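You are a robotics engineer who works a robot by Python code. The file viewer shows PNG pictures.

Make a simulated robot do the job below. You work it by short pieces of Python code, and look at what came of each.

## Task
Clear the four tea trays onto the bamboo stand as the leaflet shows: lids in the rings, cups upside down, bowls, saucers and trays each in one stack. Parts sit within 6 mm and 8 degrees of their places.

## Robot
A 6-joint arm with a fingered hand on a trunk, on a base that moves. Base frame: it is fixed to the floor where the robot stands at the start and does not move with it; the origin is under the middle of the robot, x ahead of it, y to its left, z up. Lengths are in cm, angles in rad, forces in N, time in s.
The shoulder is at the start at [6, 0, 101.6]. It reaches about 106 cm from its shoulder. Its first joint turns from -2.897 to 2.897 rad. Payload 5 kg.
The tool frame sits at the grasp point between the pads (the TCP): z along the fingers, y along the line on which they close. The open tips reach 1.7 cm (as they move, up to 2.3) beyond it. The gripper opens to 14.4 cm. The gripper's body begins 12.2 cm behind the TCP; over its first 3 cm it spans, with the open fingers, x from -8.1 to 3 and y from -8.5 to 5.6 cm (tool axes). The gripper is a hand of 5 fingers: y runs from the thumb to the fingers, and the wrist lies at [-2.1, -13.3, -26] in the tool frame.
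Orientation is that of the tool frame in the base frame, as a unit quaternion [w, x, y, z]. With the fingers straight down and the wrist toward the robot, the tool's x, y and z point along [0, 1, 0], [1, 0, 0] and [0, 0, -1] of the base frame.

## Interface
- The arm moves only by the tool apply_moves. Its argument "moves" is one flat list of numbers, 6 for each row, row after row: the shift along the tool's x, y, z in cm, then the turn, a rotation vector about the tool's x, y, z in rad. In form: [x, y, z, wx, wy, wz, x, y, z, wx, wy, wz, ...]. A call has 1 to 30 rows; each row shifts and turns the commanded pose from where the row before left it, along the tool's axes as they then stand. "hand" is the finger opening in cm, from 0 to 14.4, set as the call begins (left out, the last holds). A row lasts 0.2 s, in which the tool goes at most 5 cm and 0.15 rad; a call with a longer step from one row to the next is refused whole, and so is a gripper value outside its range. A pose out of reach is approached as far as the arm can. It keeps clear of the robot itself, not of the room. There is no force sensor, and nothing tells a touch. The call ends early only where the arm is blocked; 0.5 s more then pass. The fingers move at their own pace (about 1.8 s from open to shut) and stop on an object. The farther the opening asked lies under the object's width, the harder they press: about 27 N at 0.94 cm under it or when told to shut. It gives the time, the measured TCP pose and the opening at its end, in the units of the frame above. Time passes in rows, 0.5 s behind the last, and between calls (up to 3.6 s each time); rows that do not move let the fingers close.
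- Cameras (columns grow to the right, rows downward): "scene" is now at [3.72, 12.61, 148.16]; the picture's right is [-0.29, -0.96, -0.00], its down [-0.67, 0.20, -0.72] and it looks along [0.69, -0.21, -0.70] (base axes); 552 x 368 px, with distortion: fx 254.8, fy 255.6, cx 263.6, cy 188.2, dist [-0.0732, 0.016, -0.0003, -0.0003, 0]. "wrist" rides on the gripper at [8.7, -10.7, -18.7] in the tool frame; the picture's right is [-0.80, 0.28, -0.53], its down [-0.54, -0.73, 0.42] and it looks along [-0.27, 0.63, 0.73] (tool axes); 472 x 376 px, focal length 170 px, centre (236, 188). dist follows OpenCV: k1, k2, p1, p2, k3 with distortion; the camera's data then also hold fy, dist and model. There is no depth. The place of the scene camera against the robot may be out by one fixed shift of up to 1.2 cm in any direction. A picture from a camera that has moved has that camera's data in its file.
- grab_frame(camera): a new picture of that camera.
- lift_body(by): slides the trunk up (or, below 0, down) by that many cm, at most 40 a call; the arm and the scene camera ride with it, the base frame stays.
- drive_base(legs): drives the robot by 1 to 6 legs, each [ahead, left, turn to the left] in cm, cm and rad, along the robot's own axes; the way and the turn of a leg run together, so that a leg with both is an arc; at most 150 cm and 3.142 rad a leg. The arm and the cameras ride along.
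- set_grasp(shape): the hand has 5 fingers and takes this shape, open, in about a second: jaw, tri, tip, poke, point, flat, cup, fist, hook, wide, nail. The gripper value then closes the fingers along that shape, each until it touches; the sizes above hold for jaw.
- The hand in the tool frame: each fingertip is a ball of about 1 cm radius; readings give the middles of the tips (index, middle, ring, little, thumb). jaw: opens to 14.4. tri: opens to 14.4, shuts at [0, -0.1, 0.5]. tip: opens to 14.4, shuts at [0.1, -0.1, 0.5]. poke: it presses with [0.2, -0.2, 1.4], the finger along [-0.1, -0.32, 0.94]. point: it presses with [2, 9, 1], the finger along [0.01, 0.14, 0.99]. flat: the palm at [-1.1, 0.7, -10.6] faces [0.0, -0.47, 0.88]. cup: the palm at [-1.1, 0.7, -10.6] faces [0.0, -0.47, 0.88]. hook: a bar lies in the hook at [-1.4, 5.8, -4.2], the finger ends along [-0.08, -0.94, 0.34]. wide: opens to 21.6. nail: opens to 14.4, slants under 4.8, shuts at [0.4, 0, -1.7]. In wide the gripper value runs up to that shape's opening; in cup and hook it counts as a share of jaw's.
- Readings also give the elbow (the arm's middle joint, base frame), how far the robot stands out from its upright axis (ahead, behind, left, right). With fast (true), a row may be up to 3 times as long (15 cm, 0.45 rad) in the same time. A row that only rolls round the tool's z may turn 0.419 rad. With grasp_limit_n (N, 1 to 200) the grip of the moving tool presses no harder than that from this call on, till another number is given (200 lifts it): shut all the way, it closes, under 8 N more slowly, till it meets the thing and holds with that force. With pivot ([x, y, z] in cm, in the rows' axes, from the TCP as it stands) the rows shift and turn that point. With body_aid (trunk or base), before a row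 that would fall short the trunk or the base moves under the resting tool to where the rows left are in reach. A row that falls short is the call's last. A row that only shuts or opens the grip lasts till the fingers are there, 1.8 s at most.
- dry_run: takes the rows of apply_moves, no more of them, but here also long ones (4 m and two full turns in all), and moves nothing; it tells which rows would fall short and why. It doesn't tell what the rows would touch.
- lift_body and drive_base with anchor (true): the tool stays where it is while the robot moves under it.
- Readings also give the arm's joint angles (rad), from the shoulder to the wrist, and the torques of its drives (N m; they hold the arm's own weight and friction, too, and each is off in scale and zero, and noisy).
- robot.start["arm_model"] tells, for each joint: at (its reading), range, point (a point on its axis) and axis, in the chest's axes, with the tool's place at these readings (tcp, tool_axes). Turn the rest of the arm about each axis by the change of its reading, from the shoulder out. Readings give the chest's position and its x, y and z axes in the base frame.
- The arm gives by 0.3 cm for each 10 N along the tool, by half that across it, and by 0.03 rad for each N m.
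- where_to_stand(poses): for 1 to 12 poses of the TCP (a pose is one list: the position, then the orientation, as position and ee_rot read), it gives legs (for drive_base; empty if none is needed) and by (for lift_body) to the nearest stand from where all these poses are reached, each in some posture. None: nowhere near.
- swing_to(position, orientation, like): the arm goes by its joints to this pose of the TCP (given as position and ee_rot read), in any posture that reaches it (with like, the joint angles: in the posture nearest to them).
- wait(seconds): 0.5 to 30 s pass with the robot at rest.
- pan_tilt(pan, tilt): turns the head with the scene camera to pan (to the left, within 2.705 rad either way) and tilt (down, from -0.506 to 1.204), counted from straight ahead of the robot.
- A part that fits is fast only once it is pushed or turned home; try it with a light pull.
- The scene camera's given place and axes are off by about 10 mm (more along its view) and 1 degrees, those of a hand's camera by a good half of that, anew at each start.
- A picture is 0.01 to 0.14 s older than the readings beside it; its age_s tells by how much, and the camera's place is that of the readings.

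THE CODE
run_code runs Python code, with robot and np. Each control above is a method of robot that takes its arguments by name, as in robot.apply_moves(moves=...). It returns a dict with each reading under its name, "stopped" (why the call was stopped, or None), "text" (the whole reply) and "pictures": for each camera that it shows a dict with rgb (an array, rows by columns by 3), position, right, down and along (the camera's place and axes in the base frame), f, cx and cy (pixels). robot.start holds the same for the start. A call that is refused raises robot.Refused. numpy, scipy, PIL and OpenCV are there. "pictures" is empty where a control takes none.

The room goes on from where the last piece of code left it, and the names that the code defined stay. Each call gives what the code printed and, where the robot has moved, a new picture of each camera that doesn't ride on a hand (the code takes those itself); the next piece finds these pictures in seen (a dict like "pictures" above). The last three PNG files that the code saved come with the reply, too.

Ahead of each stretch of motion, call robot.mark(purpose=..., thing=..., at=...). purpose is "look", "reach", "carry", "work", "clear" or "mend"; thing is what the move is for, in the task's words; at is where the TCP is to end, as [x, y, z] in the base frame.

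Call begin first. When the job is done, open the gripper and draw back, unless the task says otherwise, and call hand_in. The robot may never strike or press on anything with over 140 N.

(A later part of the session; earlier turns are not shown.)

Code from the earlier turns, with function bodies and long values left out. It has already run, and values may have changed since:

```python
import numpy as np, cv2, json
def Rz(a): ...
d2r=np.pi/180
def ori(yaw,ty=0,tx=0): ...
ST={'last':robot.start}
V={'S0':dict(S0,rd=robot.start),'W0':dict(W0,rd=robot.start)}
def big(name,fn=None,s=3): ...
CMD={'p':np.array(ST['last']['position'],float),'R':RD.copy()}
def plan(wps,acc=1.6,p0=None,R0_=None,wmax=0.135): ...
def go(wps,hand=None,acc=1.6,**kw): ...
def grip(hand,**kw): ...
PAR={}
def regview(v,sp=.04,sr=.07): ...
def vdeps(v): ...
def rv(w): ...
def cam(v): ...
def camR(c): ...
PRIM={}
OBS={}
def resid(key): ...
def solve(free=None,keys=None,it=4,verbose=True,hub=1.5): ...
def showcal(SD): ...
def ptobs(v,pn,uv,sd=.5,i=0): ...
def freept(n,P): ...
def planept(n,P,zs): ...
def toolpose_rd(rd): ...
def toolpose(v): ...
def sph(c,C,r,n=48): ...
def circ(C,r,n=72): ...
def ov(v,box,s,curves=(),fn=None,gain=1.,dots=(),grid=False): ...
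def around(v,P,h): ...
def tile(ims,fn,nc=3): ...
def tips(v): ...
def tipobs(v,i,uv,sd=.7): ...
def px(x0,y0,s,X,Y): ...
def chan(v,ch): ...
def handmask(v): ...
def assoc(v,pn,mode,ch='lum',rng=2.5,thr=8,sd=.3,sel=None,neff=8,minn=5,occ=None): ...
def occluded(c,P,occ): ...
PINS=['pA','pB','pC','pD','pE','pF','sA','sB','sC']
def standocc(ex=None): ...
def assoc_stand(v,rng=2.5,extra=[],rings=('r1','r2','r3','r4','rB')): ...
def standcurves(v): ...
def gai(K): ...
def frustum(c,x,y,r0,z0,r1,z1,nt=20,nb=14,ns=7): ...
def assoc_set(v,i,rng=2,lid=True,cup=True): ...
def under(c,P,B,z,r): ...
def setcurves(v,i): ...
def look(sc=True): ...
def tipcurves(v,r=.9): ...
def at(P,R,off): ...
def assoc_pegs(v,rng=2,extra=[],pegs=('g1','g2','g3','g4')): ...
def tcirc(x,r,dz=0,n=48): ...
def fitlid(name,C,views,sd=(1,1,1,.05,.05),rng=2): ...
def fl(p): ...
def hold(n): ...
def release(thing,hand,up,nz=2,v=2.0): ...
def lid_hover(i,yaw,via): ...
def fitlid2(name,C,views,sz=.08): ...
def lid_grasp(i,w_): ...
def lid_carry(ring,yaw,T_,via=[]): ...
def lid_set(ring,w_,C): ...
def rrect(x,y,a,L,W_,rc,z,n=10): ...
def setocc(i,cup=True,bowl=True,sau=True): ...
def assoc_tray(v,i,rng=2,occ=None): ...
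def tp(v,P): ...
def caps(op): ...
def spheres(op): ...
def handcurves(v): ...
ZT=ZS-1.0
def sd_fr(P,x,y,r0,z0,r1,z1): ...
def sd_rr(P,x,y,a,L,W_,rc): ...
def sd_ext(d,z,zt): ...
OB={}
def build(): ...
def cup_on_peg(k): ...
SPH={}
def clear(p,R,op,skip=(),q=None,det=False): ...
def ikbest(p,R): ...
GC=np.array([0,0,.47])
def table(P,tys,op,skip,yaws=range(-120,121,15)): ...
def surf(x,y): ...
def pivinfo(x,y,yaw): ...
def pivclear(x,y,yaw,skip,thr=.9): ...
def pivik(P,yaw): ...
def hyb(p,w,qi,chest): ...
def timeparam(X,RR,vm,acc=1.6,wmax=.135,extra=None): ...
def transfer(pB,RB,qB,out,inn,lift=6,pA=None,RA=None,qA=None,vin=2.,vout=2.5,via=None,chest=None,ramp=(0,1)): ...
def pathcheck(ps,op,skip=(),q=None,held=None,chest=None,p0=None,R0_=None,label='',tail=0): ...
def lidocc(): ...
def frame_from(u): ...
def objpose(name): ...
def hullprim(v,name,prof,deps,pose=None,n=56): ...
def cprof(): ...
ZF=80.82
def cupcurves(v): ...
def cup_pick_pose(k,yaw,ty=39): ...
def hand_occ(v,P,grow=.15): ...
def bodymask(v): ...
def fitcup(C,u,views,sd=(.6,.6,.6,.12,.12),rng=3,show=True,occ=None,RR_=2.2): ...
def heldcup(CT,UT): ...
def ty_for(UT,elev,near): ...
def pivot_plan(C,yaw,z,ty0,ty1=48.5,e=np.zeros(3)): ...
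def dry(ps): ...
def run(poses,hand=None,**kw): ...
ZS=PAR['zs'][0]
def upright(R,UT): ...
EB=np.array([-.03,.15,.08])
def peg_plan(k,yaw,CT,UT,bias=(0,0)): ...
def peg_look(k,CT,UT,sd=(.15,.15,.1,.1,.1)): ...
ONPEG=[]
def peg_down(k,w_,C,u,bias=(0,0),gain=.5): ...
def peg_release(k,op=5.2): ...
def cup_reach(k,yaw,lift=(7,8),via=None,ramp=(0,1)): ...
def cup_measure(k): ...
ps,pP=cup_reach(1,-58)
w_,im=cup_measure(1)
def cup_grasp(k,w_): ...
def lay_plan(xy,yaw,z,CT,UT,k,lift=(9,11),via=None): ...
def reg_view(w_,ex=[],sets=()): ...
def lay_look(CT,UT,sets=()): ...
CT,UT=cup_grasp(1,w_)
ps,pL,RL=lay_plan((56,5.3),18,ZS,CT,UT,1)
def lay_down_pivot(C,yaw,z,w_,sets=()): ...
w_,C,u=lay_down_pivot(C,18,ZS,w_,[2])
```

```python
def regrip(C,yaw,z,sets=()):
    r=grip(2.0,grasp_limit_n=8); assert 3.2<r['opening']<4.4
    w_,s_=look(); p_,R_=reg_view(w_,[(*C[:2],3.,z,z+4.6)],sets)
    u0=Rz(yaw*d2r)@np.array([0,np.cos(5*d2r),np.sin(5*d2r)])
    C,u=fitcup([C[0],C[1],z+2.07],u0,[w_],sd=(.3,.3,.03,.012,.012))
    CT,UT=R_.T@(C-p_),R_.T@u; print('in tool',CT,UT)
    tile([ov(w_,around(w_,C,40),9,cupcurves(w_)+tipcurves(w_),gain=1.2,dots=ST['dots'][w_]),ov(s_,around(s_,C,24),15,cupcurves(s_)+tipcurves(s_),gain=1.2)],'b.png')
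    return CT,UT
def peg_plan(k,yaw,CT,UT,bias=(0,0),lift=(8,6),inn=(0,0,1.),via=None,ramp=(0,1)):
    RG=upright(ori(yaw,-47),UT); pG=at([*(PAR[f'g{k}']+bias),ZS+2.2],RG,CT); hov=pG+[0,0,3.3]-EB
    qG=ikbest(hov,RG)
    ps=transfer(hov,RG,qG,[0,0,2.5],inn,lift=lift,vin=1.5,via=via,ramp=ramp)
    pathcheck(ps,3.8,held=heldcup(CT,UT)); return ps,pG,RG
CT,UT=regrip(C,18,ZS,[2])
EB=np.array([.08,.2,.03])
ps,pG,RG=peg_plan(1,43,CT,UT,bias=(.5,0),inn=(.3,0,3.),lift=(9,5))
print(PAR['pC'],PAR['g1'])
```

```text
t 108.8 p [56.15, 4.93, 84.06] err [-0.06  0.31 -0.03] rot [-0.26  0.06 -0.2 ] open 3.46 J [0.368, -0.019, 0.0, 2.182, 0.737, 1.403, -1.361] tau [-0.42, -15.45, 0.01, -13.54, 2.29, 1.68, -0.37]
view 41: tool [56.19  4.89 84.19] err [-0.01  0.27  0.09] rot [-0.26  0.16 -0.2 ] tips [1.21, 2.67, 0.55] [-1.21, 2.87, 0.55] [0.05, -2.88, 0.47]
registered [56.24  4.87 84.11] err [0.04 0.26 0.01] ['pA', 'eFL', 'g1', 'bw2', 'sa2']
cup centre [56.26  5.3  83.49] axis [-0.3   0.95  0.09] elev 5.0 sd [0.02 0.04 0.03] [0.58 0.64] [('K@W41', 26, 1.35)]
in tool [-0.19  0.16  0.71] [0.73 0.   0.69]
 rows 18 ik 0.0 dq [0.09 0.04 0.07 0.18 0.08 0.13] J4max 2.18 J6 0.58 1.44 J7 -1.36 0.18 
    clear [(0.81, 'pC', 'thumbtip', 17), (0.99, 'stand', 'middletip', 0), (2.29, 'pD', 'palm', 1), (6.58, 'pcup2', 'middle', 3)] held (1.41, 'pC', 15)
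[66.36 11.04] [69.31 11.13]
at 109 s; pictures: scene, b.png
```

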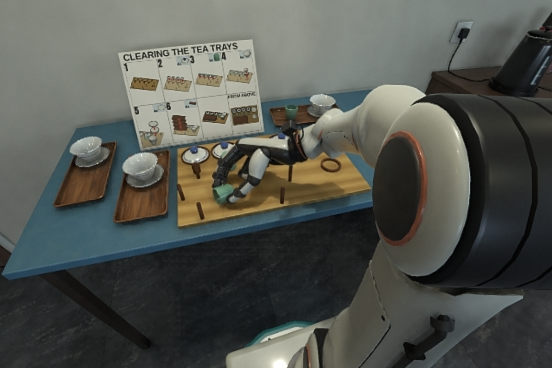

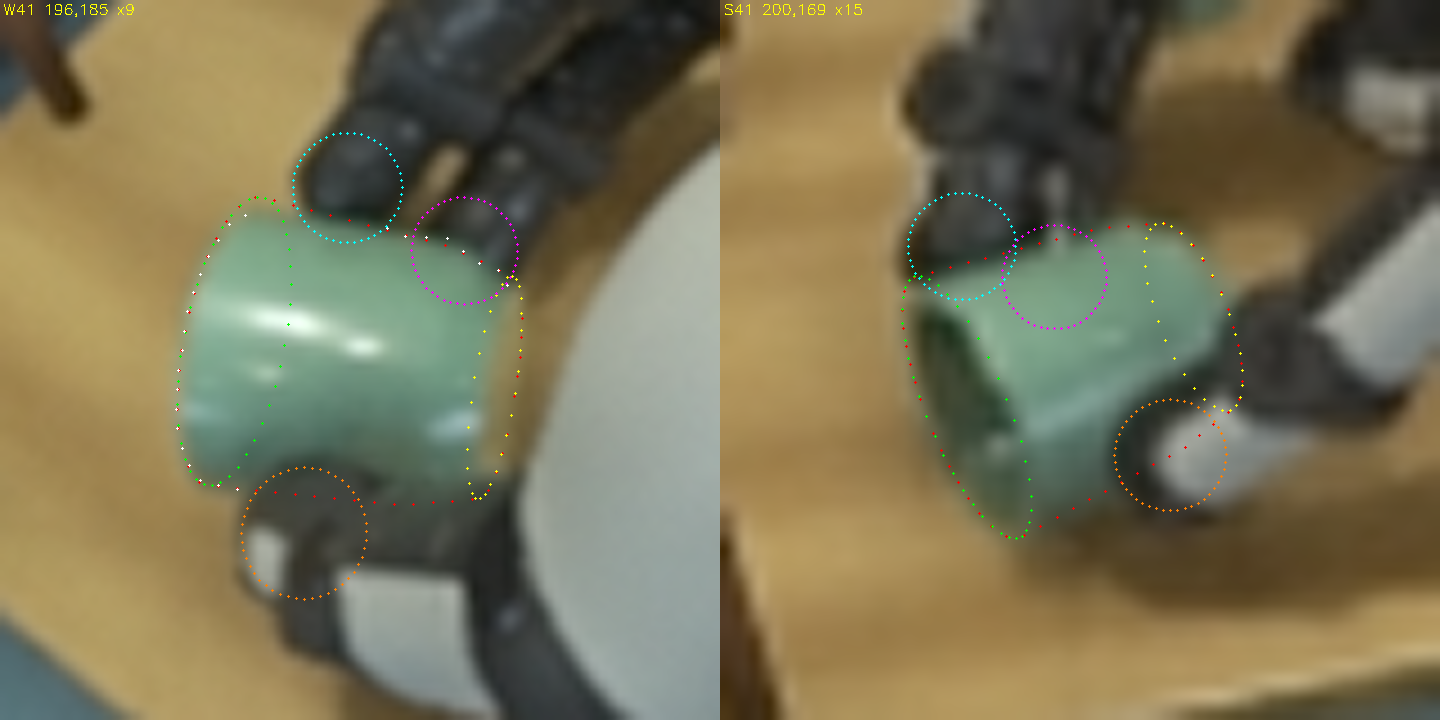

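```python
robot.mark(purpose='carry',thing='cup upside down onto its peg',at=fl(pG-[.35,0,0]))
run(ps)
def peg_look(k,CT,UT,sd=(.12,.12,.1,.06,.06),sets=()):
    w_,s_=look(False); p_,R_=toolpose(w_); Cp=p_+R_@CT
    p_,R_=reg_view(w_,[(*Cp[:2],2.8,Cp[2]-2.3,Cp[2]+2.3)],sets); print('pred',p_+R_@CT,R_@UT)
    C,u=fitcup(p_+R_@CT,R_@UT,[w_],sd=sd,occ=[(*PAR[n],.7,ZS,ZS+5.2) for n in('pB','pC','pD')])
    print('in tool',R_.T@(C-p_),R_.T@u,'mouth - peg',(C+u*2.2)-[*PAR[f'g{k}'],ZS])
    ov(w_,around(w_,C-[0,0,1.5],55),8,cupcurves(w_)+[PRIM[f'g{k}'][1](cam(w_))],'a.png',gain=1.5,dots=ST['dots'][w_])
    return w_,C,u
w_,C,u=peg_look(1,CT,UT)
```

```text
t 113.6 p [69.11, 11.47, 87.21] err [-0.07  0.17 -0.03] rot [-0.09  0.36  0.02] open 3.51 J [-0.524, -0.091, 0.0, 2.072, -1.246, 0.588, 0.154] tau [0.16, -17.04, -0.02, -18.96, -1.28, -0.92, 0.01]
view 42: tool [69.18 11.42 87.37] err [0.01 0.12 0.13] rot [-0.23  0.32 -0.  ] tips [1.21, 2.67, 0.55] [-1.21, 2.87, 0.55] [0.05, -2.88, 0.47]
registered [69.22 11.3  87.17] err [ 0.05  0.   -0.07] ['eBL', 'g1', 'g3']
pred [69.78 10.93 86.82] [-0.01 -0.   -1.  ]
cup centre [69.71 10.86 86.87] axis [ 0.04 -0.06 -1.  ] elev -86.0 sd [0.1  0.05 0.04] [1.26 1.3 ] [('K@W42', 16, 0.49)]
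in tool [-0.24  0.06  0.68] [ 0.68 -0.    0.74] mouth - peg [ 0.49 -0.4   3.26]
at 114 s; pictures: scene, a.png
```

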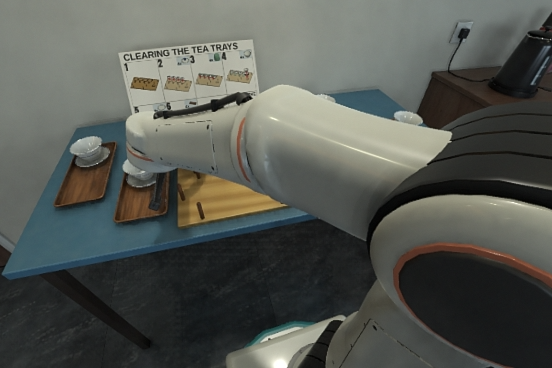

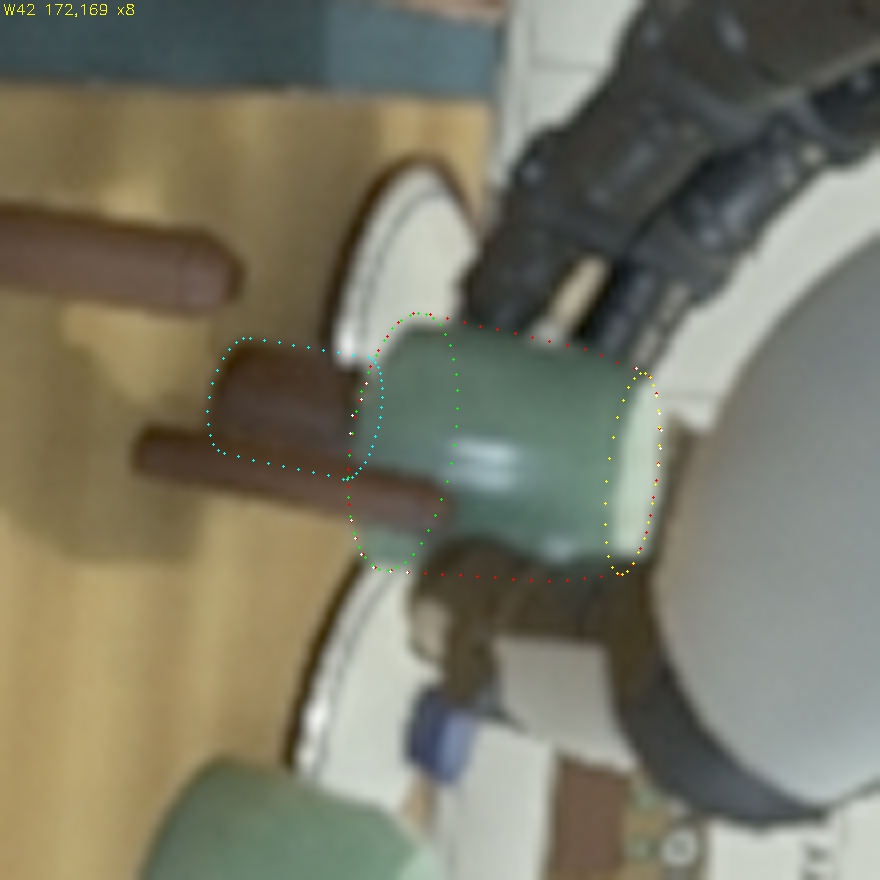

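```python
def peg_down(k,w_,C,u,bias=(0,0),gain=.4):
    p_,R_=toolpose(w_); ax=np.cross(u,[0,0,-1.]); dR=rv(ax*gain)
    Cn=np.array([*(PAR[f'g{k}']+bias),ZS+2.2]); pn=Cn-dR@(C-p_); d=pn-p_; Rn=dR@CMD['R']; e=p_-CMD['p']
    ps=plan([(CMD['p']+d*[1,1,.25],Rn,.5,.9),(CMD['p']+d,Rn,0,.7)]); pathcheck([(p+e,R) for p,R in ps],3.6,skip=[f'g{k}'],p0=p_,R0_=R_)
    run(ps)
    w2,_=look(False); Cp=Cn; p2,R2=reg_view(w2,[(*Cp[:2],2.8,ZS,ZS+4.4)]); OBS.pop((w2,f'g{k}'),None)
    C2,u2=fitcup(p2+R2@(R_.T@(C-p_)),R2@R_.T@u,[w2],sd=(.12,.12,.12,.05,.05),occ=[(*PAR[n],.7,ZS,ZS+5.2) for n in('pB','pC','pD')])
    print('mouth - peg',(C2+u2*2.2)-[*PAR[f'g{k}'],ZS])
    ov(w2,around(w2,C2,45),8,cupcurves(w2)+[circ([*PAR[f'g{k}'],ZS],2.3)],'a.png',gain=1.6)
    return w2,C2,u2
w_,C,u=peg_down(1,w_,C,u,bias=(.1,0))
```

```text
rows 5 ik 0.0 dq [0.   0.01 0.01 0.03 0.02 0.04] J4max 2.12 J6 0.53 0.59 J7 0.15 0.32 
    clear [(0.28, 'pC', 'thumbtip', 1)] held 
t 115.0 p [68.97, 11.6, 84.12] err [0.09 0.03 0.11] rot [-0.28  0.19  0.09] open 3.53 J [-0.52, -0.063, 0.0, 2.117, -1.326, 0.539, 0.297] tau [-2.28, -16.05, 0.01, -17.6, -0.81, -1.68, 0.39]
view 43: tool [68.92 11.63 84.08] err [0.03 0.07 0.07] rot [-0.25  0.1   0.04] tips [1.32, 2.48, 0.4] [-1.24, 2.78, 0.56] [-0.1, -2.97, 0.39]
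registered [68.96 11.51 83.99] err [ 0.08 -0.05 -0.02] ['eBL', 'g3']
cup centre [69.44 10.92 83.76] axis [ 0.01 -0.01 -1.  ] elev -89.2 sd [0.1  0.06 0.04] [1.43 1.23] [('K@W43', 16, 0.82)]
mouth - peg [ 0.15 -0.22  0.13]
at 115 s; pictures: scene, a.png
```

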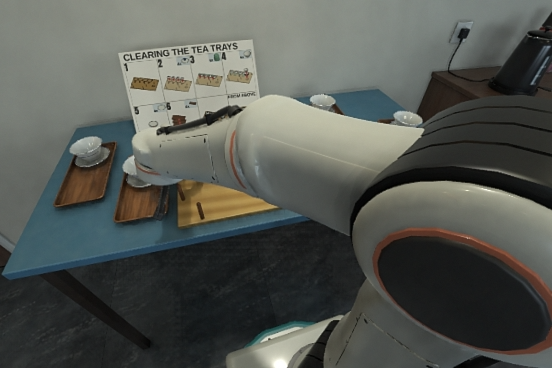

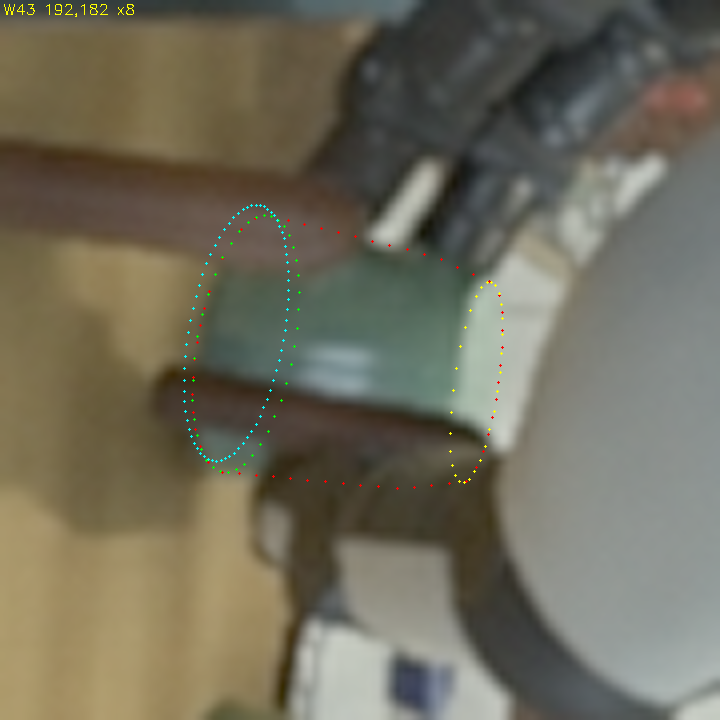

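```python
def peg_release(k,op=5.2,up=None):
    cup_on_peg(k); ONPEG.append(k)
    up=-CMD['R'][:,2]*1.0+[0,0,3.5] if up is None else np.array(up,float)
    ps=hold(1)+plan([(CMD['p']+up,None,0,2.)]); pathcheck(ps,op,skip=['stand'])
    robot.mark(purpose='clear',thing='cup on its peg',at=fl(CMD['p']+up))
    run(ps,hand=op)
    w_,s_=look(False); reg_view(w_)
    C,u=fitcup([*PAR[f'g{k}'],ZS+2.2],[0,0,-1],[w_],sd=(.5,.5,.02,.005,.005),occ=[(*PAR[n],.7,ZS,ZS+5.2) for n in PINS]); print('off peg centre',C[:2]-PAR[f'g{k}'])
    return ov(w_,around(w_,C,70),6,cupcurves(w_)+standcurves(w_)[5:],gain=1.5,dots=ST['dots'][w_])
im1=peg_release(1,5.4,up=[.25,-.3,4.3])
tile([im1],'a.png')
```

```text
rows 5 ik 0.0 dq [0.   0.01 0.02 0.07 0.02 0.08] J4max 2.12 J6 0.53 0.58 J7 0.08 0.32 
    clear [(0.58, 'pcup1', 'indextip', 0)] held 
t 117.5 p [69.16, 11.35, 88.27] err [ 0.03  0.08 -0.04] rot [-0.15  0.26 -0.12] open 5.27 J [-0.511, -0.099, 0.0, 2.049, -1.155, 0.586, 0.073] tau [0.08, -16.71, -0.01, -18.13, -1.28, -1.12, 0.1]
view 44: tool [69.26 11.45 88.27] err [ 0.13  0.19 -0.04] rot [-0.24  0.27  0.01] tips [1.3, 3.75, 0.56] [-1.25, 3.7, 0.6] [-0.03, -3.73, 0.36]
registered [69.29 11.3  88.11] err [ 0.16  0.03 -0.19] ['eBL', 'g3']
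cup centre [69.66 10.77 83.62] axis [ 0. -0. -1.] elev -89.9 sd [0.05 0.02 0.02] [0.27 0.28] [('K@W44', 45, 1.46)]
off peg centre [ 0.35 -0.36]
at 117 s; pictures: scene, a.png
```

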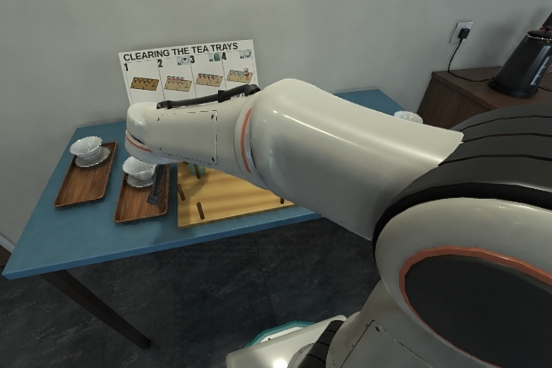

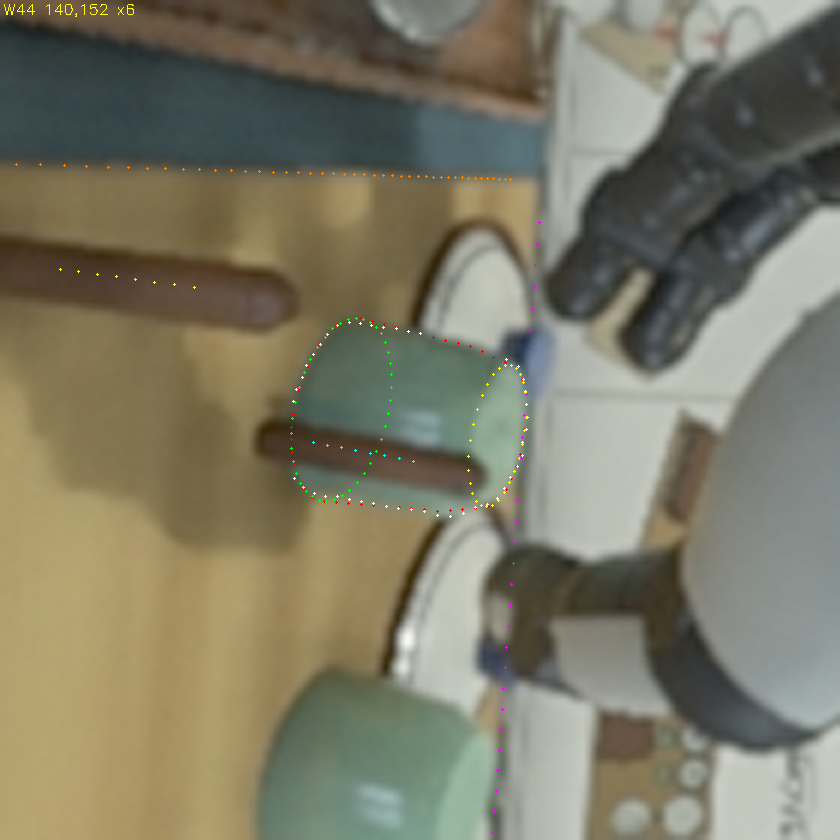

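```python
_caps=caps
def caps(op):
    C=_caps(op)
    return [(a,b,r0+.3,r1+.15,nm) if nm=='thumbtip' else (a,b,r0,r1,nm) for a,b,r0,r1,nm in C]
SPH.clear()
for k in(3,4):
    s=[]
    for yaw in range(-125,-9,10):
        p,R=cup_pick_pose(k,yaw); q=ikbest(p,R); c=[c for c in clear(p,R,6.3,[f'cup{k}'],q,det=True) if not(c[1] in('table',f'tray{k}') and c[2][-3:]=='tip')][0]
        if c[0]>.3: s.append(f'{yaw}:{c[0]:.1f}/{c[1]}/{c[2]}'+('' if q is None else f'[{q[3]:.1f},{q[4]:.1f},{q[5]:.1f},{q[6]:.1f}]'))
    print('pick',k,' | '.join(s))
for x,y in((60,-41),(64,-41),(68,-41),(72,-41),(64,-43),(68,-43)):
    for yaw in(-45,-35,-25,-15):
        P=np.array([x,y,ZT+2.38]); cm=min(clear(at(P,ori(yaw,ty),GC),ori(yaw,ty),5.4,['table']) for ty in(49,30,0,-30,-45)); Q=pivik(P,yaw)
        if cm[0]>.6 and Q is not None: print(x,y,yaw,cm,'J2min',Q[:,1].min().round(2),'J6min',Q[:,5].min().round(2),Q[0][4:],Q[-1][4:])
for k in(3,4):
    s=[]
    for yaw in range(-20,31,5):
        R=ori(yaw,-47); p=at([*PAR[f'g{k}'],ZS+2.2],R,[.03,.2,.88]); q=ikbest(p,R); c=clear(p,R,5.0,[f'g{k}','stand'],q,det=True)
        s.append(f'{yaw}:{c[:2]}'+('' if q is None else f'[{q[4]:.1f},{q[5]:.1f},{q[6]:.1f}]'))
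    print(k,'\n   '.join(s))
```

```text
pick 3 -125:1.9/stand/little[0.9,-1.4,1.7,2.1] | -115:1.8/stand/little[1.1,-1.3,1.4,2.1] | -105:1.3/bowl3/index[1.3,-1.3,1.2,2.1] | -95:0.8/bowl3/index[1.4,-1.2,0.9,2.1] | -85:0.5/bowl3/index[1.5,-1.1,0.7,2.0]
pick 4 -125:4.9/sau4/thumbtip[1.9,-1.3,0.8,2.3] | -115:5.7/sau4/thumbtip[1.9,-1.2,0.6,2.2] | -105:6.1/sau4/indextip[1.9,-0.9,0.3,1.9] | -95:5.4/sau4/indextip[1.9,-0.1,0.2,1.0] | -85:4.7/sau4/indextip[1.9,0.7,0.3,-0.0] | -75:4.0/sau4/indextip[1.8,0.9,0.5,-0.4] | -65:3.4/sau4/indextip[1.7,0.8,0.7,-0.7] | -55:2.9/sau4/indextip[1.6,0.8,1.0,-0.8] | -45:2.4/sau4/indextip[1.4,0.7,1.2,-1.0] | -35:1.9/bowl4/index[1.2,0.6,1.4,-1.1] | -25:1.3/bowl4/index[1.0,0.4,1.6,-1.2] | -15:0.7/bowl4/index[0.6,0.3,1.9,-1.3]
64 -41 -45 (0.8, 'tray4', 'little') J2min 0.13 J6min 0.66 [-1.39  1.27  0.38] [ 1.04  0.98 -1.05]
68 -41 -45 (1.25, 'tray4', 'little') J2min 0.21 J6min 0.67 [-1.39  1.31  0.33] [ 1.06  0.93 -0.98]
68 -41 -35 (0.95, 'tray4', 'little') J2min 0.24 J6min 0.73 [-1.35  1.1   0.34] [ 0.9   1.14 -1.06]
68 -41 -25 (0.87, 'tray4', 'little') J2min 0.22 J6min 0.71 [-1.31  0.88  0.32] [ 0.75  1.35 -1.14]
72 -41 -45 (1.7, 'tray4', 'little') J2min 0.3 J6min 0.68 [-1.38  1.37  0.26] [ 1.07  0.88 -0.91]
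72 -41 -35 (1.16, 'bowl4', 'palm') J2min 0.33 J6min 0.76 [-1.34  1.15  0.28] [ 0.91  1.1  -0.99]
3 -20:[(0.09, 'lid3', 'indextip'), (1.66, 'table', 'indextip')][-1.5,1.5,0.4]
   -15:[(0.1, 'lid3', 'indextip'), (1.66, 'table', 'indextip')][-1.5,1.4,0.4]
   -10:[(0.13, 'lid3', 'indextip'), (1.38, 'pD', 'thumbtip')][-1.5,1.3,0.4]
   -5:[(0.18, 'lid3', 'indextip'), (1.08, 'pD', 'thumbtip')][-1.5,1.2,0.4]
   0:[(0.23, 'lid3', 'indextip'), (0.78, 'pD', 'thumbtip')][-1.5,1.1,0.4]
   5:[(0.3, 'lid3', 'indextip'), (0.48, 'pD', 'thumbtip')][-1.5,1.0,0.4]
   10:[(0.17, 'pD', 'thumbtip'), (0.38, 'lid3', 'indextip')][-1.5,0.9,0.4]
   15:[(-0.13, 'pD', 'thumbtip'), (0.48, 'lid3', 'indextip')][-1.5,0.8,0.4]
   20:[(-0.44, 'pD', 'thumbtip'), (0.31, 'pcup2', 'index')][-1.4,0.7,0.4]
   25:[(-0.73, 'pD', 'thumbtip'), (0.01, 'pcup2', 'index')][-1.4,0.6,0.4]
   30:[(-0.99, 'pD', 'thumbtip'), (-0.29, 'pcup2', 'index')][-1.4,0.4,0.3]
4 -20:[(0.09, 'lid4', 'indextip'), (0.16, 'pD', 'thumb')][-1.5,1.3,0.4]
   -15:[(0.1, 'lid4', 'indextip'), (0.56, 'pD', 'thumb')][-1.5,1.2,0.4]
   -10:[(0.13, 'lid4', 'indextip'), (1.0, 'pD', 'thumb')][-1.5,1.1,0.4]
   -5:[(0.17, 'lid4', 'indextip'), (1.46, 'pD', 'thumb')][-1.5,1.0,0.4]
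   0:[(0.23, 'lid4', 'indextip'), (1.66, 'table', 'indextip')][-1.5,0.9,0.4]
   5:[(0.3, 'lid4', 'indextip'), (1.66, 'table', 'indextip')][-1.5,0.8,0.4]
   10:[(0.38, 'lid4', 'indextip'), (1.66, 'table', 'indextip')][-1.4,0.7,0.4]
   15:[(0.47, 'lid4', 'indextip'), (1.55, 'pE', 'thumb')][-1.4,0.6,0.4]
   20:[(0.61, 'lid4', 'indextip'), (1.44, 'pE', 'thumb')][-1.4,0.5,0.3]
   25:[(0.79, 'lid4', 'indextip'), (1.4, 'pE', 'thumb')][-1.3,0.3,0.2]
   30:[(1.0, 'lid4', 'indextip'), (1.43, 'pE', 'thumb')][-1.1,0.2,-0.0]
at 117 s; pictures: none, as the robot has not moved
```

```python
EB=np.array([.08,.15,0.])
ps,pP=cup_reach(3,-108,lift=(7,9),via=[(66,-14,97)])
print(np.array([p for p,_ in ps])[::3])
```

```text
rows 24 ik 0.0 dq [0.04 0.09 0.08 0.01 0.04 0.11] J4max 2.05 J6 0.59 1.29 J7 0.07 2.09 
    clear [(2.02, 'pcup1', 'indextip', 0), (2.31, 'cup3', 'thumbtip', 23), (2.33, 'pC', 'thumbtip', 0), (4.06, 'leaflet', 'thumbtip', 22)] held 
[[ 69.13  11.23  89.21]
 [ 69.02   7.3   92.78]
 [ 69.57   1.43  94.46]
 [ 70.89  -4.41  95.25]
 [ 73.04 -10.09  95.48]
 [ 76.12 -15.52  95.11]
 [ 80.35 -20.54  93.86]
 [ 85.98 -24.65  90.34]]
at 117 s; pictures: none, as the robot has not moved
```

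```python
robot.mark(purpose='reach',thing='cup of the far right tray',at=fl(pP))
run(ps,hand=6.4)
w_,im=cup_measure(3)
tile([im],'a.png'); big(w_,'b.png',2)
```

```text
t 123.2 p [87.74, -24.88, 87.6] err [ 0.    0.49 -0.11] rot [-0.28  0.49  0.05] open 6.09 J [0.03, 0.517, 0.0, 1.306, -1.307, 1.299, 2.086] tau [0.14, -29.5, 0.04, -17.3, -2.88, -0.95, -0.21]
view 45: tool [ 87.84 -24.94  87.49] err [ 0.11  0.43 -0.21] rot [-0.35  0.32 -0.  ] tips [1.31, 4.24, 0.61] [-1.08, 4.19, 0.62] [0.02, -4.33, 0.36]
C [ 90.48 -26.08] tool err [ 0.09  0.47 -0.19]
at 123 s; pictures: scene, a.png, b.png
```

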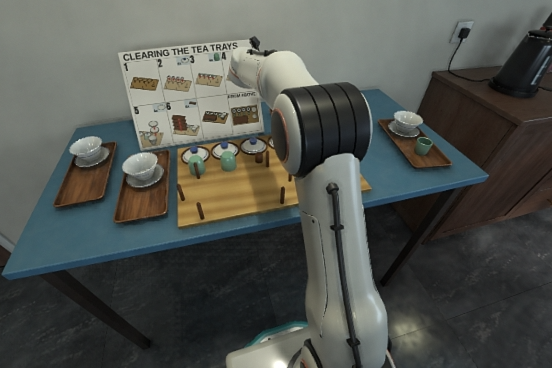

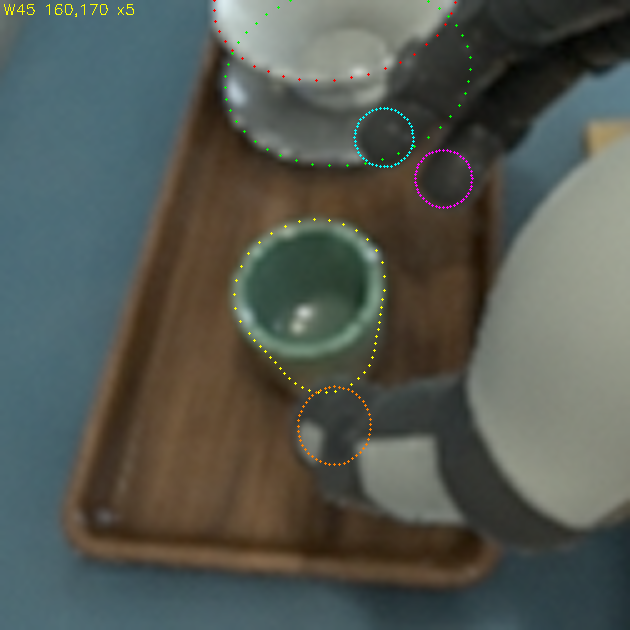

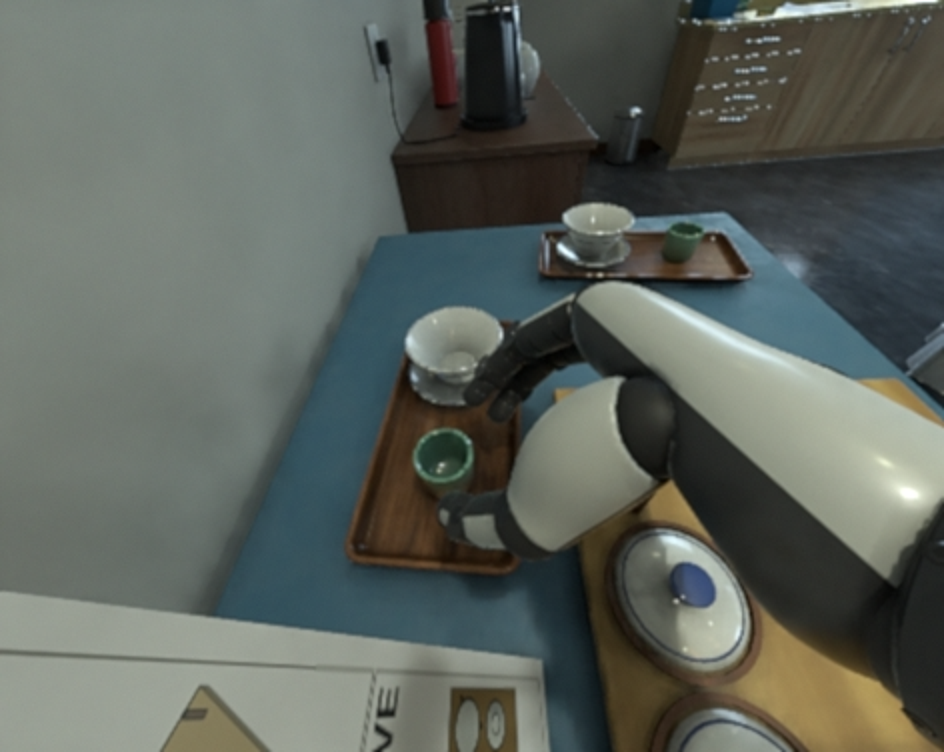

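```python
def reg_scene(s_,sets=(),trays=()):
    ex=[(*PAR[f'g{j}'],2.8,ZS,ZS+4.4) for j in ONPEG]
    for it in range(2):
        assoc_stand(s_,2,lidocc()+ex,rings=('rB',) if not STK['bowl'] else ()); assoc_pegs(s_,2,ex,pegs=[f'g{j}' for j in(1,2,3,4) if j not in ONPEG])
        for i in sets: assoc_set(s_,i,2,lid=False,cup=False)
        for i in trays: assoc_tray(s_,i,2)
        solve(free=['v'+s_],it=2,verbose=False)
    print(s_,PAR['v'+s_][:3],[k_[1] for k_ in OBS if k_[0]==s_])
STK={'bowl':0,'sau':0,'tray':0}
reg_scene('S45',(1,2),(1,2)); ims=[]
for k in(1,2):
    C,u=fitcup([*PAR[f'g{k}'],ZS+2.2],[0,0,-1],['S45'],sd=(.5,.5,.02,.005,.005),occ=[(*PAR[n],.7,ZS,ZS+5.2) for n in PINS],rng=2); print('off',C[:2]-PAR[f'g{k}'])
    ims.append(ov('S45',around('S45',C,20),16,cupcurves('S45')+[PRIM['pC'][1](0),PRIM[f'r{k}'][1](0)],dots=ST['dots']['S45']))
reg_view('W37',sets=(1,)); 
C,u=fitcup([*PAR['g2'],ZS+2.2],[0,0,-1],['W37'],sd=(.5,.5,.02,.005,.005),rng=2); print('off',C[:2]-PAR['g2'])
C,u=fitcup([*PAR['g2'],ZS+2.2],[0,0,-1],['W37','W36','W44','S45'],sd=(.5,.5,.1,.005,.005),rng=2); print('off',C[:2]-PAR['g2'])
C,u=fitcup([*PAR['g1'],ZS+2.2],[0,0,-1],['W44','S45'],sd=(.5,.5,.1,.005,.005),rng=2,occ=[(*PAR[n],.7,ZS,ZS+5.2) for n in PINS]); print('off',C[:2]-PAR['g1'])
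tile(ims,'a.png')
```

```text
S45 [-0.06 -0.06  0.04] ['pA', 'eBR', 'eBL', 'eFL', 'bw1', 'sa1', 'bw2', 'sa2', 'tr1', 'tr2']
cup centre [69.73 10.84 83.62] axis [ 0.  0. -1.] elev -90.0 sd [0.06 0.02 0.02] [0.28 0.29] [('K@S45', 51, 0.86)]
off [ 0.42 -0.29]
Traceback (most recent call last):
  File "code61", line 13, in <module>
    C,u=fitcup([*PAR[f'g{k}'],ZS+2.2],[0,0,-1],['S45'],sd=(.5,.5,.02,.005,.005),occ=[(*PAR[n],.7,ZS,ZS+5.2) for n in PINS],rng=2); print('off',C[:2]-PAR[f'g{k}'])
        ~~~~~~^^^^^^^^^^^^^^^^^^^^^^^^^^^^^^^^^^^^^^^^^^^^^^^^^^^^^^^^^^^^^^^^^^^^^^^^^^^^^^^^^^^^^^^^^^^^^^^^^^^^^^^^^^^^^^^^^^^
  File "code39", line 26, in fitcup
    if show: print('cup centre',C,'axis',R[:,2],'elev',round(np.degrees(np.arcsin(R[2,2])),1),'sd',SD['K'][:3],SD['K'][3:]/d2r,[(k[1],len(OBS[k]['idx']),round(float(np.std(resid(k))),2)) for k in keys])
                                                                                                   ~~^^^^^
KeyError: 'K'
at 123 s; pictures: none, as the robot has not moved
```

```python
def setmask(v,polys):
    m=np.zeros(V[v]['rgb'].shape[:2],np.uint8)
    for p in polys: cv2.fillPoly(m,[np.array(p,np.int32)],1)
    V[v]['mask']=m
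M45=[[(224,35),(300,45),(372,95),(372,170),(390,368),(300,368),(295,180),(268,160),(255,100),(224,80)]]
setmask('S45',M45); reg_scene('S45',(1,2),(1,2)); ims=[]
for k in(1,2):
    setmask('S45',M45)
    C,u=fitcup([*PAR[f'g{k}'],ZS+2.2],[0,0,-1],['S45'],sd=(.5,.5,.02,.005,.005),occ=[(*PAR[n],.7,ZS,ZS+5.2) for n in PINS],rng=2); print('off',C[:2]-PAR[f'g{k}'])
    ims.append(ov('S45',around('S45',C,20),16,cupcurves('S45')+[PRIM['pC'][1](0),PRIM[f'r{k}'][1](0)],dots=ST['dots']['S45']))
reg_view('W37',sets=(1,)); 
C,u=fitcup([*PAR['g2'],ZS+2.2],[0,0,-1],['W37'],sd=(.5,.5,.02,.005,.005),rng=2); print('off',C[:2]-PAR['g2'])
C,u=fitcup([*PAR['g2'],ZS+2.2],[0,0,-1],['W37','W36','W44','S45'],sd=(.5,.5,.1,.005,.005),rng=2); print('off',C[:2]-PAR['g2'])
C,u=fitcup([*PAR['g1'],ZS+2.2],[0,0,-1],['W44','S45'],sd=(.5,.5,.1,.005,.005),rng=2,occ=[(*PAR[n],.7,ZS,ZS+5.2) for n in PINS]); print('off',C[:2]-PAR['g1'])
tile(ims,'a.png')
```

```text
S45 [-0.06 -0.07  0.05] ['pA', 'pF', 'eBR', 'eBL', 'eFL', 'g3', 'bw1', 'sa1', 'bw2', 'sa2', 'tr1', 'tr2']
cup centre [69.73 10.84 83.62] axis [ 0.  0. -1.] elev -90.0 sd [0.06 0.02 0.02] [0.28 0.29] [('K@S45', 51, 0.86)]
off [ 0.41 -0.29]
Traceback (most recent call last):
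  File "code62", line 10, in <module>
    C,u=fitcup([*PAR[f'g{k}'],ZS+2.2],[0,0,-1],['S45'],sd=(.5,.5,.02,.005,.005),occ=[(*PAR[n],.7,ZS,ZS+5.2) for n in PINS],rng=2); print('off',C[:2]-PAR[f'g{k}'])
        ~~~~~~^^^^^^^^^^^^^^^^^^^^^^^^^^^^^^^^^^^^^^^^^^^^^^^^^^^^^^^^^^^^^^^^^^^^^^^^^^^^^^^^^^^^^^^^^^^^^^^^^^^^^^^^^^^^^^^^^^^
  File "code39", line 26, in fitcup
    if show: print('cup centre',C,'axis',R[:,2],'elev',round(np.degrees(np.arcsin(R[2,2])),1),'sd',SD['K'][:3],SD['K'][3:]/d2r,[(k[1],len(OBS[k]['idx']),round(float(np.std(resid(k))),2)) for k in keys])
                                                                                                   ~~^^^^^
KeyError: 'K'
at 123 s; pictures: none, as the robot has not moved
```

```python
_handmask=handmask
def handmask(v):
    if 'mask' not in V[v] and 'fixmask' in V[v]: return V[v]['fixmask']
    return _handmask(v)
def setmask(v,polys):
    m=np.zeros(V[v]['rgb'].shape[:2],np.uint8)
    for p in polys: cv2.fillPoly(m,[np.array(p,np.int32)],1)
    V[v]['fixmask']=m; V[v].pop('mask',None)
setmask('S45',M45); ims=[]
for k in(1,2):
    C,u=fitcup([*PAR[f'g{k}'],ZS+2.2],[0,0,-1],['S45'],sd=(.5,.5,.02,.005,.005),occ=[(*PAR[n],.7,ZS,ZS+5.2) for n in PINS],rng=2); print('off',C[:2]-PAR[f'g{k}'])
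    ims.append(ov('S45',around('S45',C,20),16,cupcurves('S45')+[PRIM['pC'][1](0),PRIM[f'r{k}'][1](0)],dots=ST['dots']['S45']))
reg_view('W37',sets=(1,)); 
C,u=fitcup([*PAR['g2'],ZS+2.2],[0,0,-1],['W37'],sd=(.5,.5,.02,.005,.005),rng=2); print('off',C[:2]-PAR['g2'])
C,u=fitcup([*PAR['g2'],ZS+2.2],[0,0,-1],['W37','W36','W44','S45'],sd=(.5,.5,.1,.005,.005),rng=2); print('off',C[:2]-PAR['g2'])
C,u=fitcup([*PAR['g1'],ZS+2.2],[0,0,-1],['W44','S45'],sd=(.5,.5,.1,.005,.005),rng=2,occ=[(*PAR[n],.7,ZS,ZS+5.2) for n in PINS]); print('off',C[:2]-PAR['g1'])
tile(ims,'a.png')
```

```text
cup centre [69.73 10.84 83.62] axis [ 0.  0. -1.] elev -90.0 sd [0.06 0.02 0.02] [0.28 0.29] [('K@S45', 51, 0.86)]
off [ 0.41 -0.29]
cup centre [68.81  1.82 83.62] axis [ 0.  0. -1.] elev -90.0 sd [0.05 0.03 0.02] [0.28 0.29] [('K@S45', 56, 0.92)]
off [-0.02 -0.13]
registered [74.66 42.14 87.31] err [-13.07  67.51  -0.4 ] ['cu1', 'tr1', 'rB', 'pC', 'pD', 'sA', 'g3', 'g4', 'bw1', 'sa1']
cup centre [68.64  1.63 83.62] axis [ 0. -0. -1.] elev -90.0 sd [0.02 0.06 0.02] [0.28 0.28] [('K@W37', 52, 1.14)]
off [-0.19 -0.33]
cup centre [68.63  1.82 83.69] axis [ 0.  0. -1.] elev -89.8 sd [0.02 0.02 0.01] [0.26 0.26] [('K@W37', 52, 1.2), ('K@W36', 47, 1.62), ('K@W44', 47, 1.42), ('K@S45', 56, 1.04)]
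off [-0.2  -0.14]
cup centre [69.62 10.81 83.66] axis [ 0. -0. -1.] elev -89.9 sd [0.05 0.02 0.03] [0.27 0.28] [('K@W44', 45, 1.52), ('K@S45', 51, 0.98)]
off [ 0.3  -0.32]
at 123 s; pictures: a.png
```

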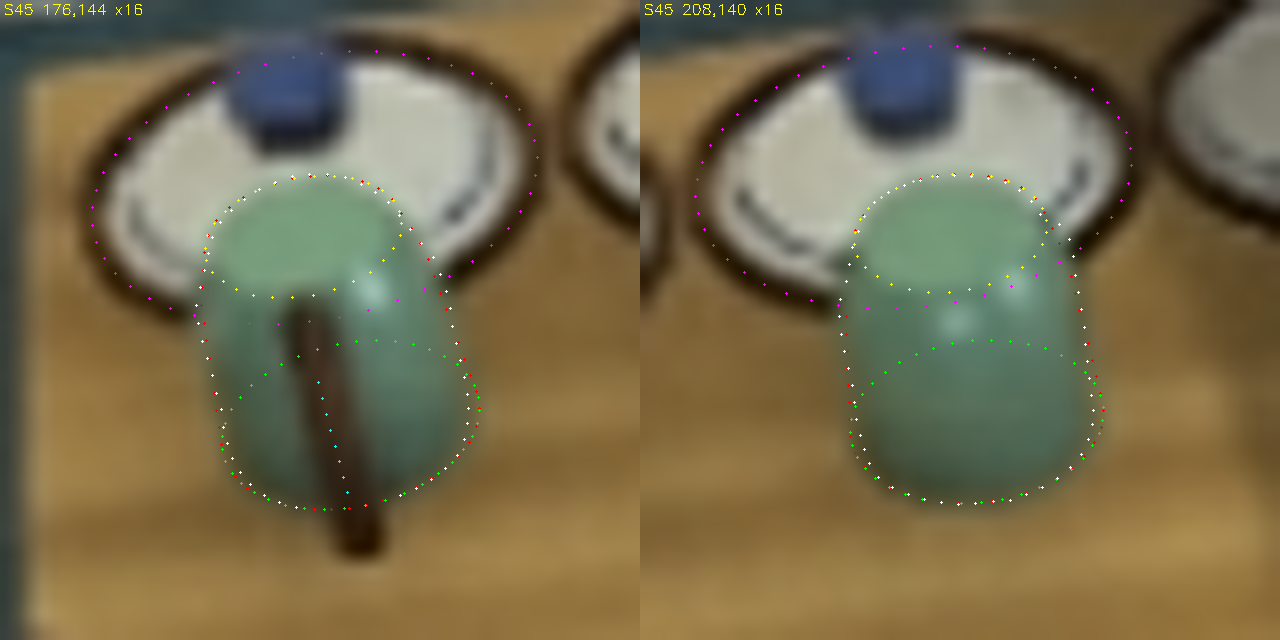

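```python
CT,UT=cup_grasp(3,'W45')
EB=np.array([.05,.4,0.])
ps,pL,RL=lay_plan((70,-40.7),-40,ZT,CT,UT,3,lift=(9,10))
print(np.array([p for p,_ in ps])[::2])
```

```text
rows 5 ik 0.0 dq [0.   0.02 0.01 0.   0.02 0.02] J4max 1.31 J6 1.24 1.3 J7 2.09 2.14 
    clear [(0.53, 'tray3', 'middletip', 4), (0.72, 'cup3', 'indextip', 2)] held 
t 124.5 p [89.81, -25.98, 83.8] err [-0.05  0.29  0.12] rot [-0.28  0.49  0.05] open 6.09 J [0.045, 0.604, 0.0, 1.264, -1.311, 1.25, 2.135] tau [0.32, -32.37, -0.04, -16.8, -2.84, -0.96, -0.21]
t 125.6 p [89.77, -25.97, 83.8] err [-0.09  0.3   0.12] rot [-0.28  0.49  0.05] open 3.42 J [0.045, 0.604, 0.0, 1.264, -1.309, 1.25, 2.135] tau [0.24, -31.38, -0.07, -17.11, -2.8, -0.8, -0.19]
view 46: tool [ 89.86 -25.83  83.77] err [0.   0.44 0.1 ] rot [-0.2   0.38  0.04] tips [1.15, 2.82, 0.69] [-1.29, 2.37, 0.52] [-0.17, -2.95, 0.4]
cup centre [ 90.57 -26.03  82.92] axis [-0.    0.01  1.  ] elev 89.6 sd [0.02 0.03 0.02] [0.54 0.68] [('K@W46', 32, 1.51), ('Krim', 48, 0.52)]
in tool [ 0.01 -0.08  1.1 ] [ 0.62 -0.   -0.78]
 rows 18 ik 0.0 dq [0.02 0.05 0.03 0.01 0.02 0.16] J4max 1.42 J6 1.25 1.33 J7 0.23 2.13 
    clear [(1.27, 'tray3', 'middletip', 0), (1.71, 'table', 'indextip', 17), (1.79, 'bowl3', 'index', 0), (5.62, 'sB', 'thumbtip', 10)] held (2.99, 'table', 15)
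[[ 89.86 -26.27  84.77]
 [ 88.55 -27.24  89.85]
 [ 85.27 -29.66  92.25]
 [ 81.89 -32.16  93.2 ]
 [ 78.6  -34.59  93.32]
 [ 75.51 -36.87  92.69]
 [ 72.77 -38.89  91.19]
 [ 70.8  -40.34  88.29]
 [ 70.51 -40.56  85.21]]
at 126 s; pictures: scene
```

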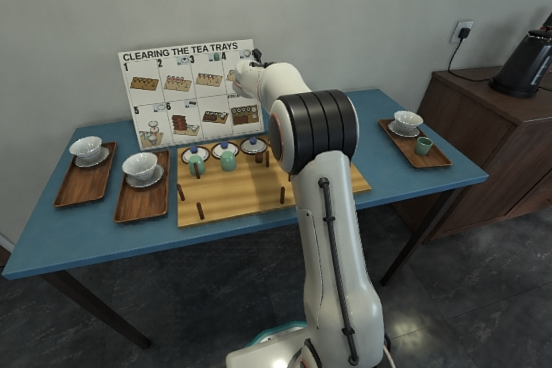

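```python
robot.mark(purpose='carry',thing='cup onto its side beside the stand, first half of turning it over',at=fl(pL))
run(ps)
w_,C,u=lay_look(CT,UT,[3,4]); big(w_,'b.png',2)
```

```text
t 129.7 p [70.26, -40.28, 84.6] err [-0.25  0.28  0.32] rot [-0.25  0.22 -0.16] open 3.18 J [0.236, 0.466, 0.0, 1.436, -1.428, 1.306, 0.271] tau [0.67, -29.43, -0.01, -16.95, -2.7, -0.77, 0.08]
view 47: tool [ 70.09 -40.43  84.53] err [-0.43  0.13  0.24] rot [-0.21  0.2  -0.01] tips [1.32, 2.86, 0.7] [-1.17, 2.42, 0.61] [-0.02, -2.92, 0.35]
registered [ 70.19 -40.3   84.47] err [-0.33  0.25  0.19] ['eFR', 'eBR', 'bw3', 'sa3', 'sa4']
pred [ 69.62 -40.85  83.7 ] [0.64 0.76 0.1 ]
cup centre [ 69.6  -40.84  83.59] axis [0.65 0.73 0.21] elev 12.2 sd [0.03 0.1  0.06] [0.95 1.23] [('K@W47', 15, 1.24), ('Krim', 24, 1.25)]
at 130 s; pictures: scene, a.png, b.png
```

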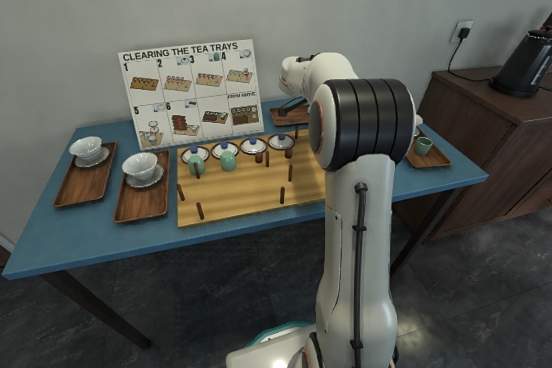

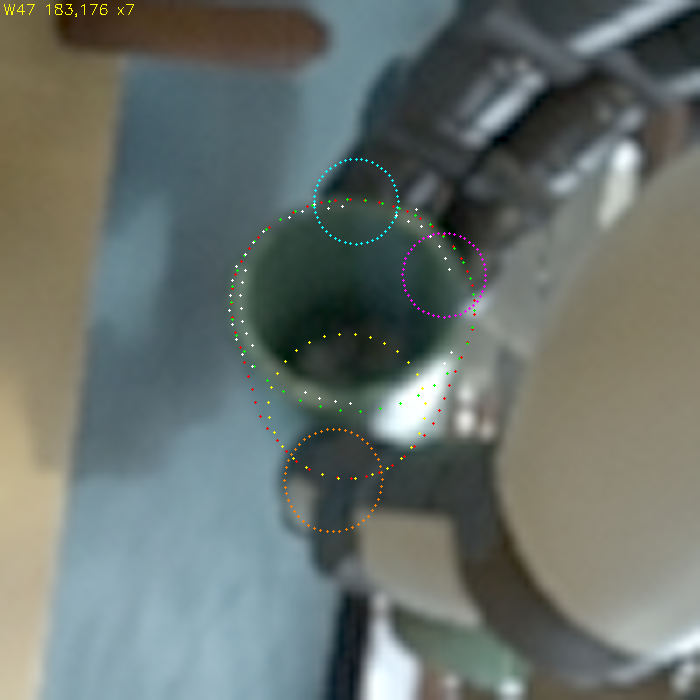

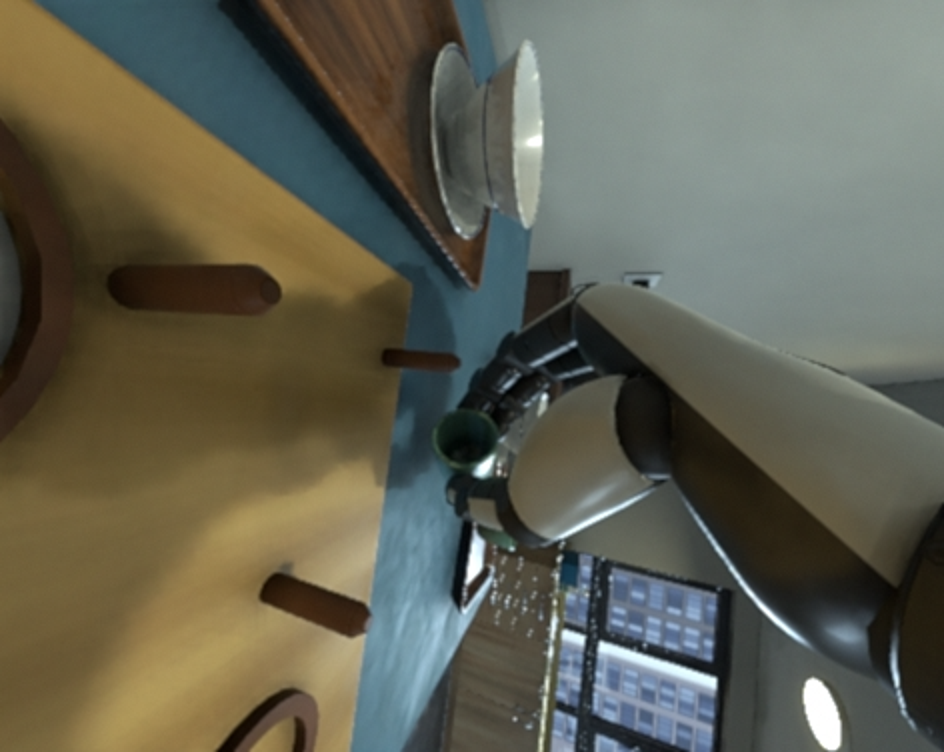

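```python
ZT=80.48
def lay_down_pivot(C,yaw,z,w_,sets=()):
    e=toolpose(w_)[0]-CMD['p']; dz=z+2.04-C[2]
    go([(CMD['p']+[0,0,dz],None,0,.5)])
    Cl=np.array([C[0],C[1],z+2.05]); ty0=np.degrees(np.arcsin(CMD['R'][2,0]))
    ps=pivot_plan(Cl-Rz(yaw*d2r)@[0,.15,0],yaw,z,ty0,e=np.array([e[0]*.7,e[1]*.7,.02])); pathcheck(ps,5.4)
    robot.mark(purpose='reach',thing='cup lying on its side, new grip for the second half of turning it over',at=fl(ps[-1][0]))
    run(hold(1)+ps,hand=5.4)
    w_,s_=look(); p_,R_=reg_view(w_,[(*Cl[:2],3.,z,z+4.6)],sets)
    u0=Rz(yaw*d2r)@np.array([0,np.cos(4.5*d2r),np.sin(4.5*d2r)])
    C,u=fitcup(Cl,u0,[w_],sd=(.5,.5,.04,.03,.03)); print('in tool',R_.T@(C-p_),R_.T@u)
    tile([ov(w_,around(w_,C,40),9,cupcurves(w_)+tipcurves(w_),gain=1.2,dots=ST['dots'][w_]),ov(s_,around(s_,C,24),15,cupcurves(s_)+tipcurves(s_),gain=1.2)],'a.png')
    return w_,C,u
w_,C,u=lay_down_pivot(C,-40,ZT,w_,[3]); big(w_,'b.png',2)
```

```text
t 130.6 p [70.26, -40.29, 83.35] err [-0.25  0.27  0.19] rot [-0.21  0.12 -0.14] open 3.18 J [0.234, 0.476, 0.0, 1.449, -1.433, 1.293, 0.298] tau [0.2, -29.64, -0.04, -17.0, -2.84, -0.73, 0.11]
 rows 15 ik 0.0 dq [0.07 0.04 0.02 0.25 0.1  0.18] J4max 1.69 J6 0.72 1.29 J7 -0.98 0.31 
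    clear [(0.45, 'table', 'middletip', 14)] held 
t 136.1 p [69.2, -41.25, 83.27] err [-0.18  0.33  0.12] rot [-0.41  0.27 -0.15] open 5.4 J [0.932, 0.374, 0.0, 1.702, 0.969, 1.005, -0.979] tau [-0.32, -27.23, 0.09, -16.42, 2.46, 1.0, -0.29]
view 48: tool [ 69.13 -41.33  83.29] err [-0.25  0.24  0.14] rot [-0.3   0.12 -0.09] tips [1.13, 3.7, 0.65] [-1.11, 3.65, 0.57] [-0.05, -3.92, 0.39]
registered [ 69.32 -41.22  83.29] err [-0.06  0.35  0.14] ['sB', 'sC', 'eFR', 'g4', 'bw3', 'sa3']
cup centre [ 69.64 -40.65  82.53] axis [0.63 0.77 0.04] elev 2.4 sd [0.05 0.03 0.04] [1.01 1.35] [('K@W48', 28, 0.91)]
in tool [-0.14 -0.13  0.98] [ 0.7  -0.01  0.72]
at 136 s; pictures: scene, a.png, b.png
```

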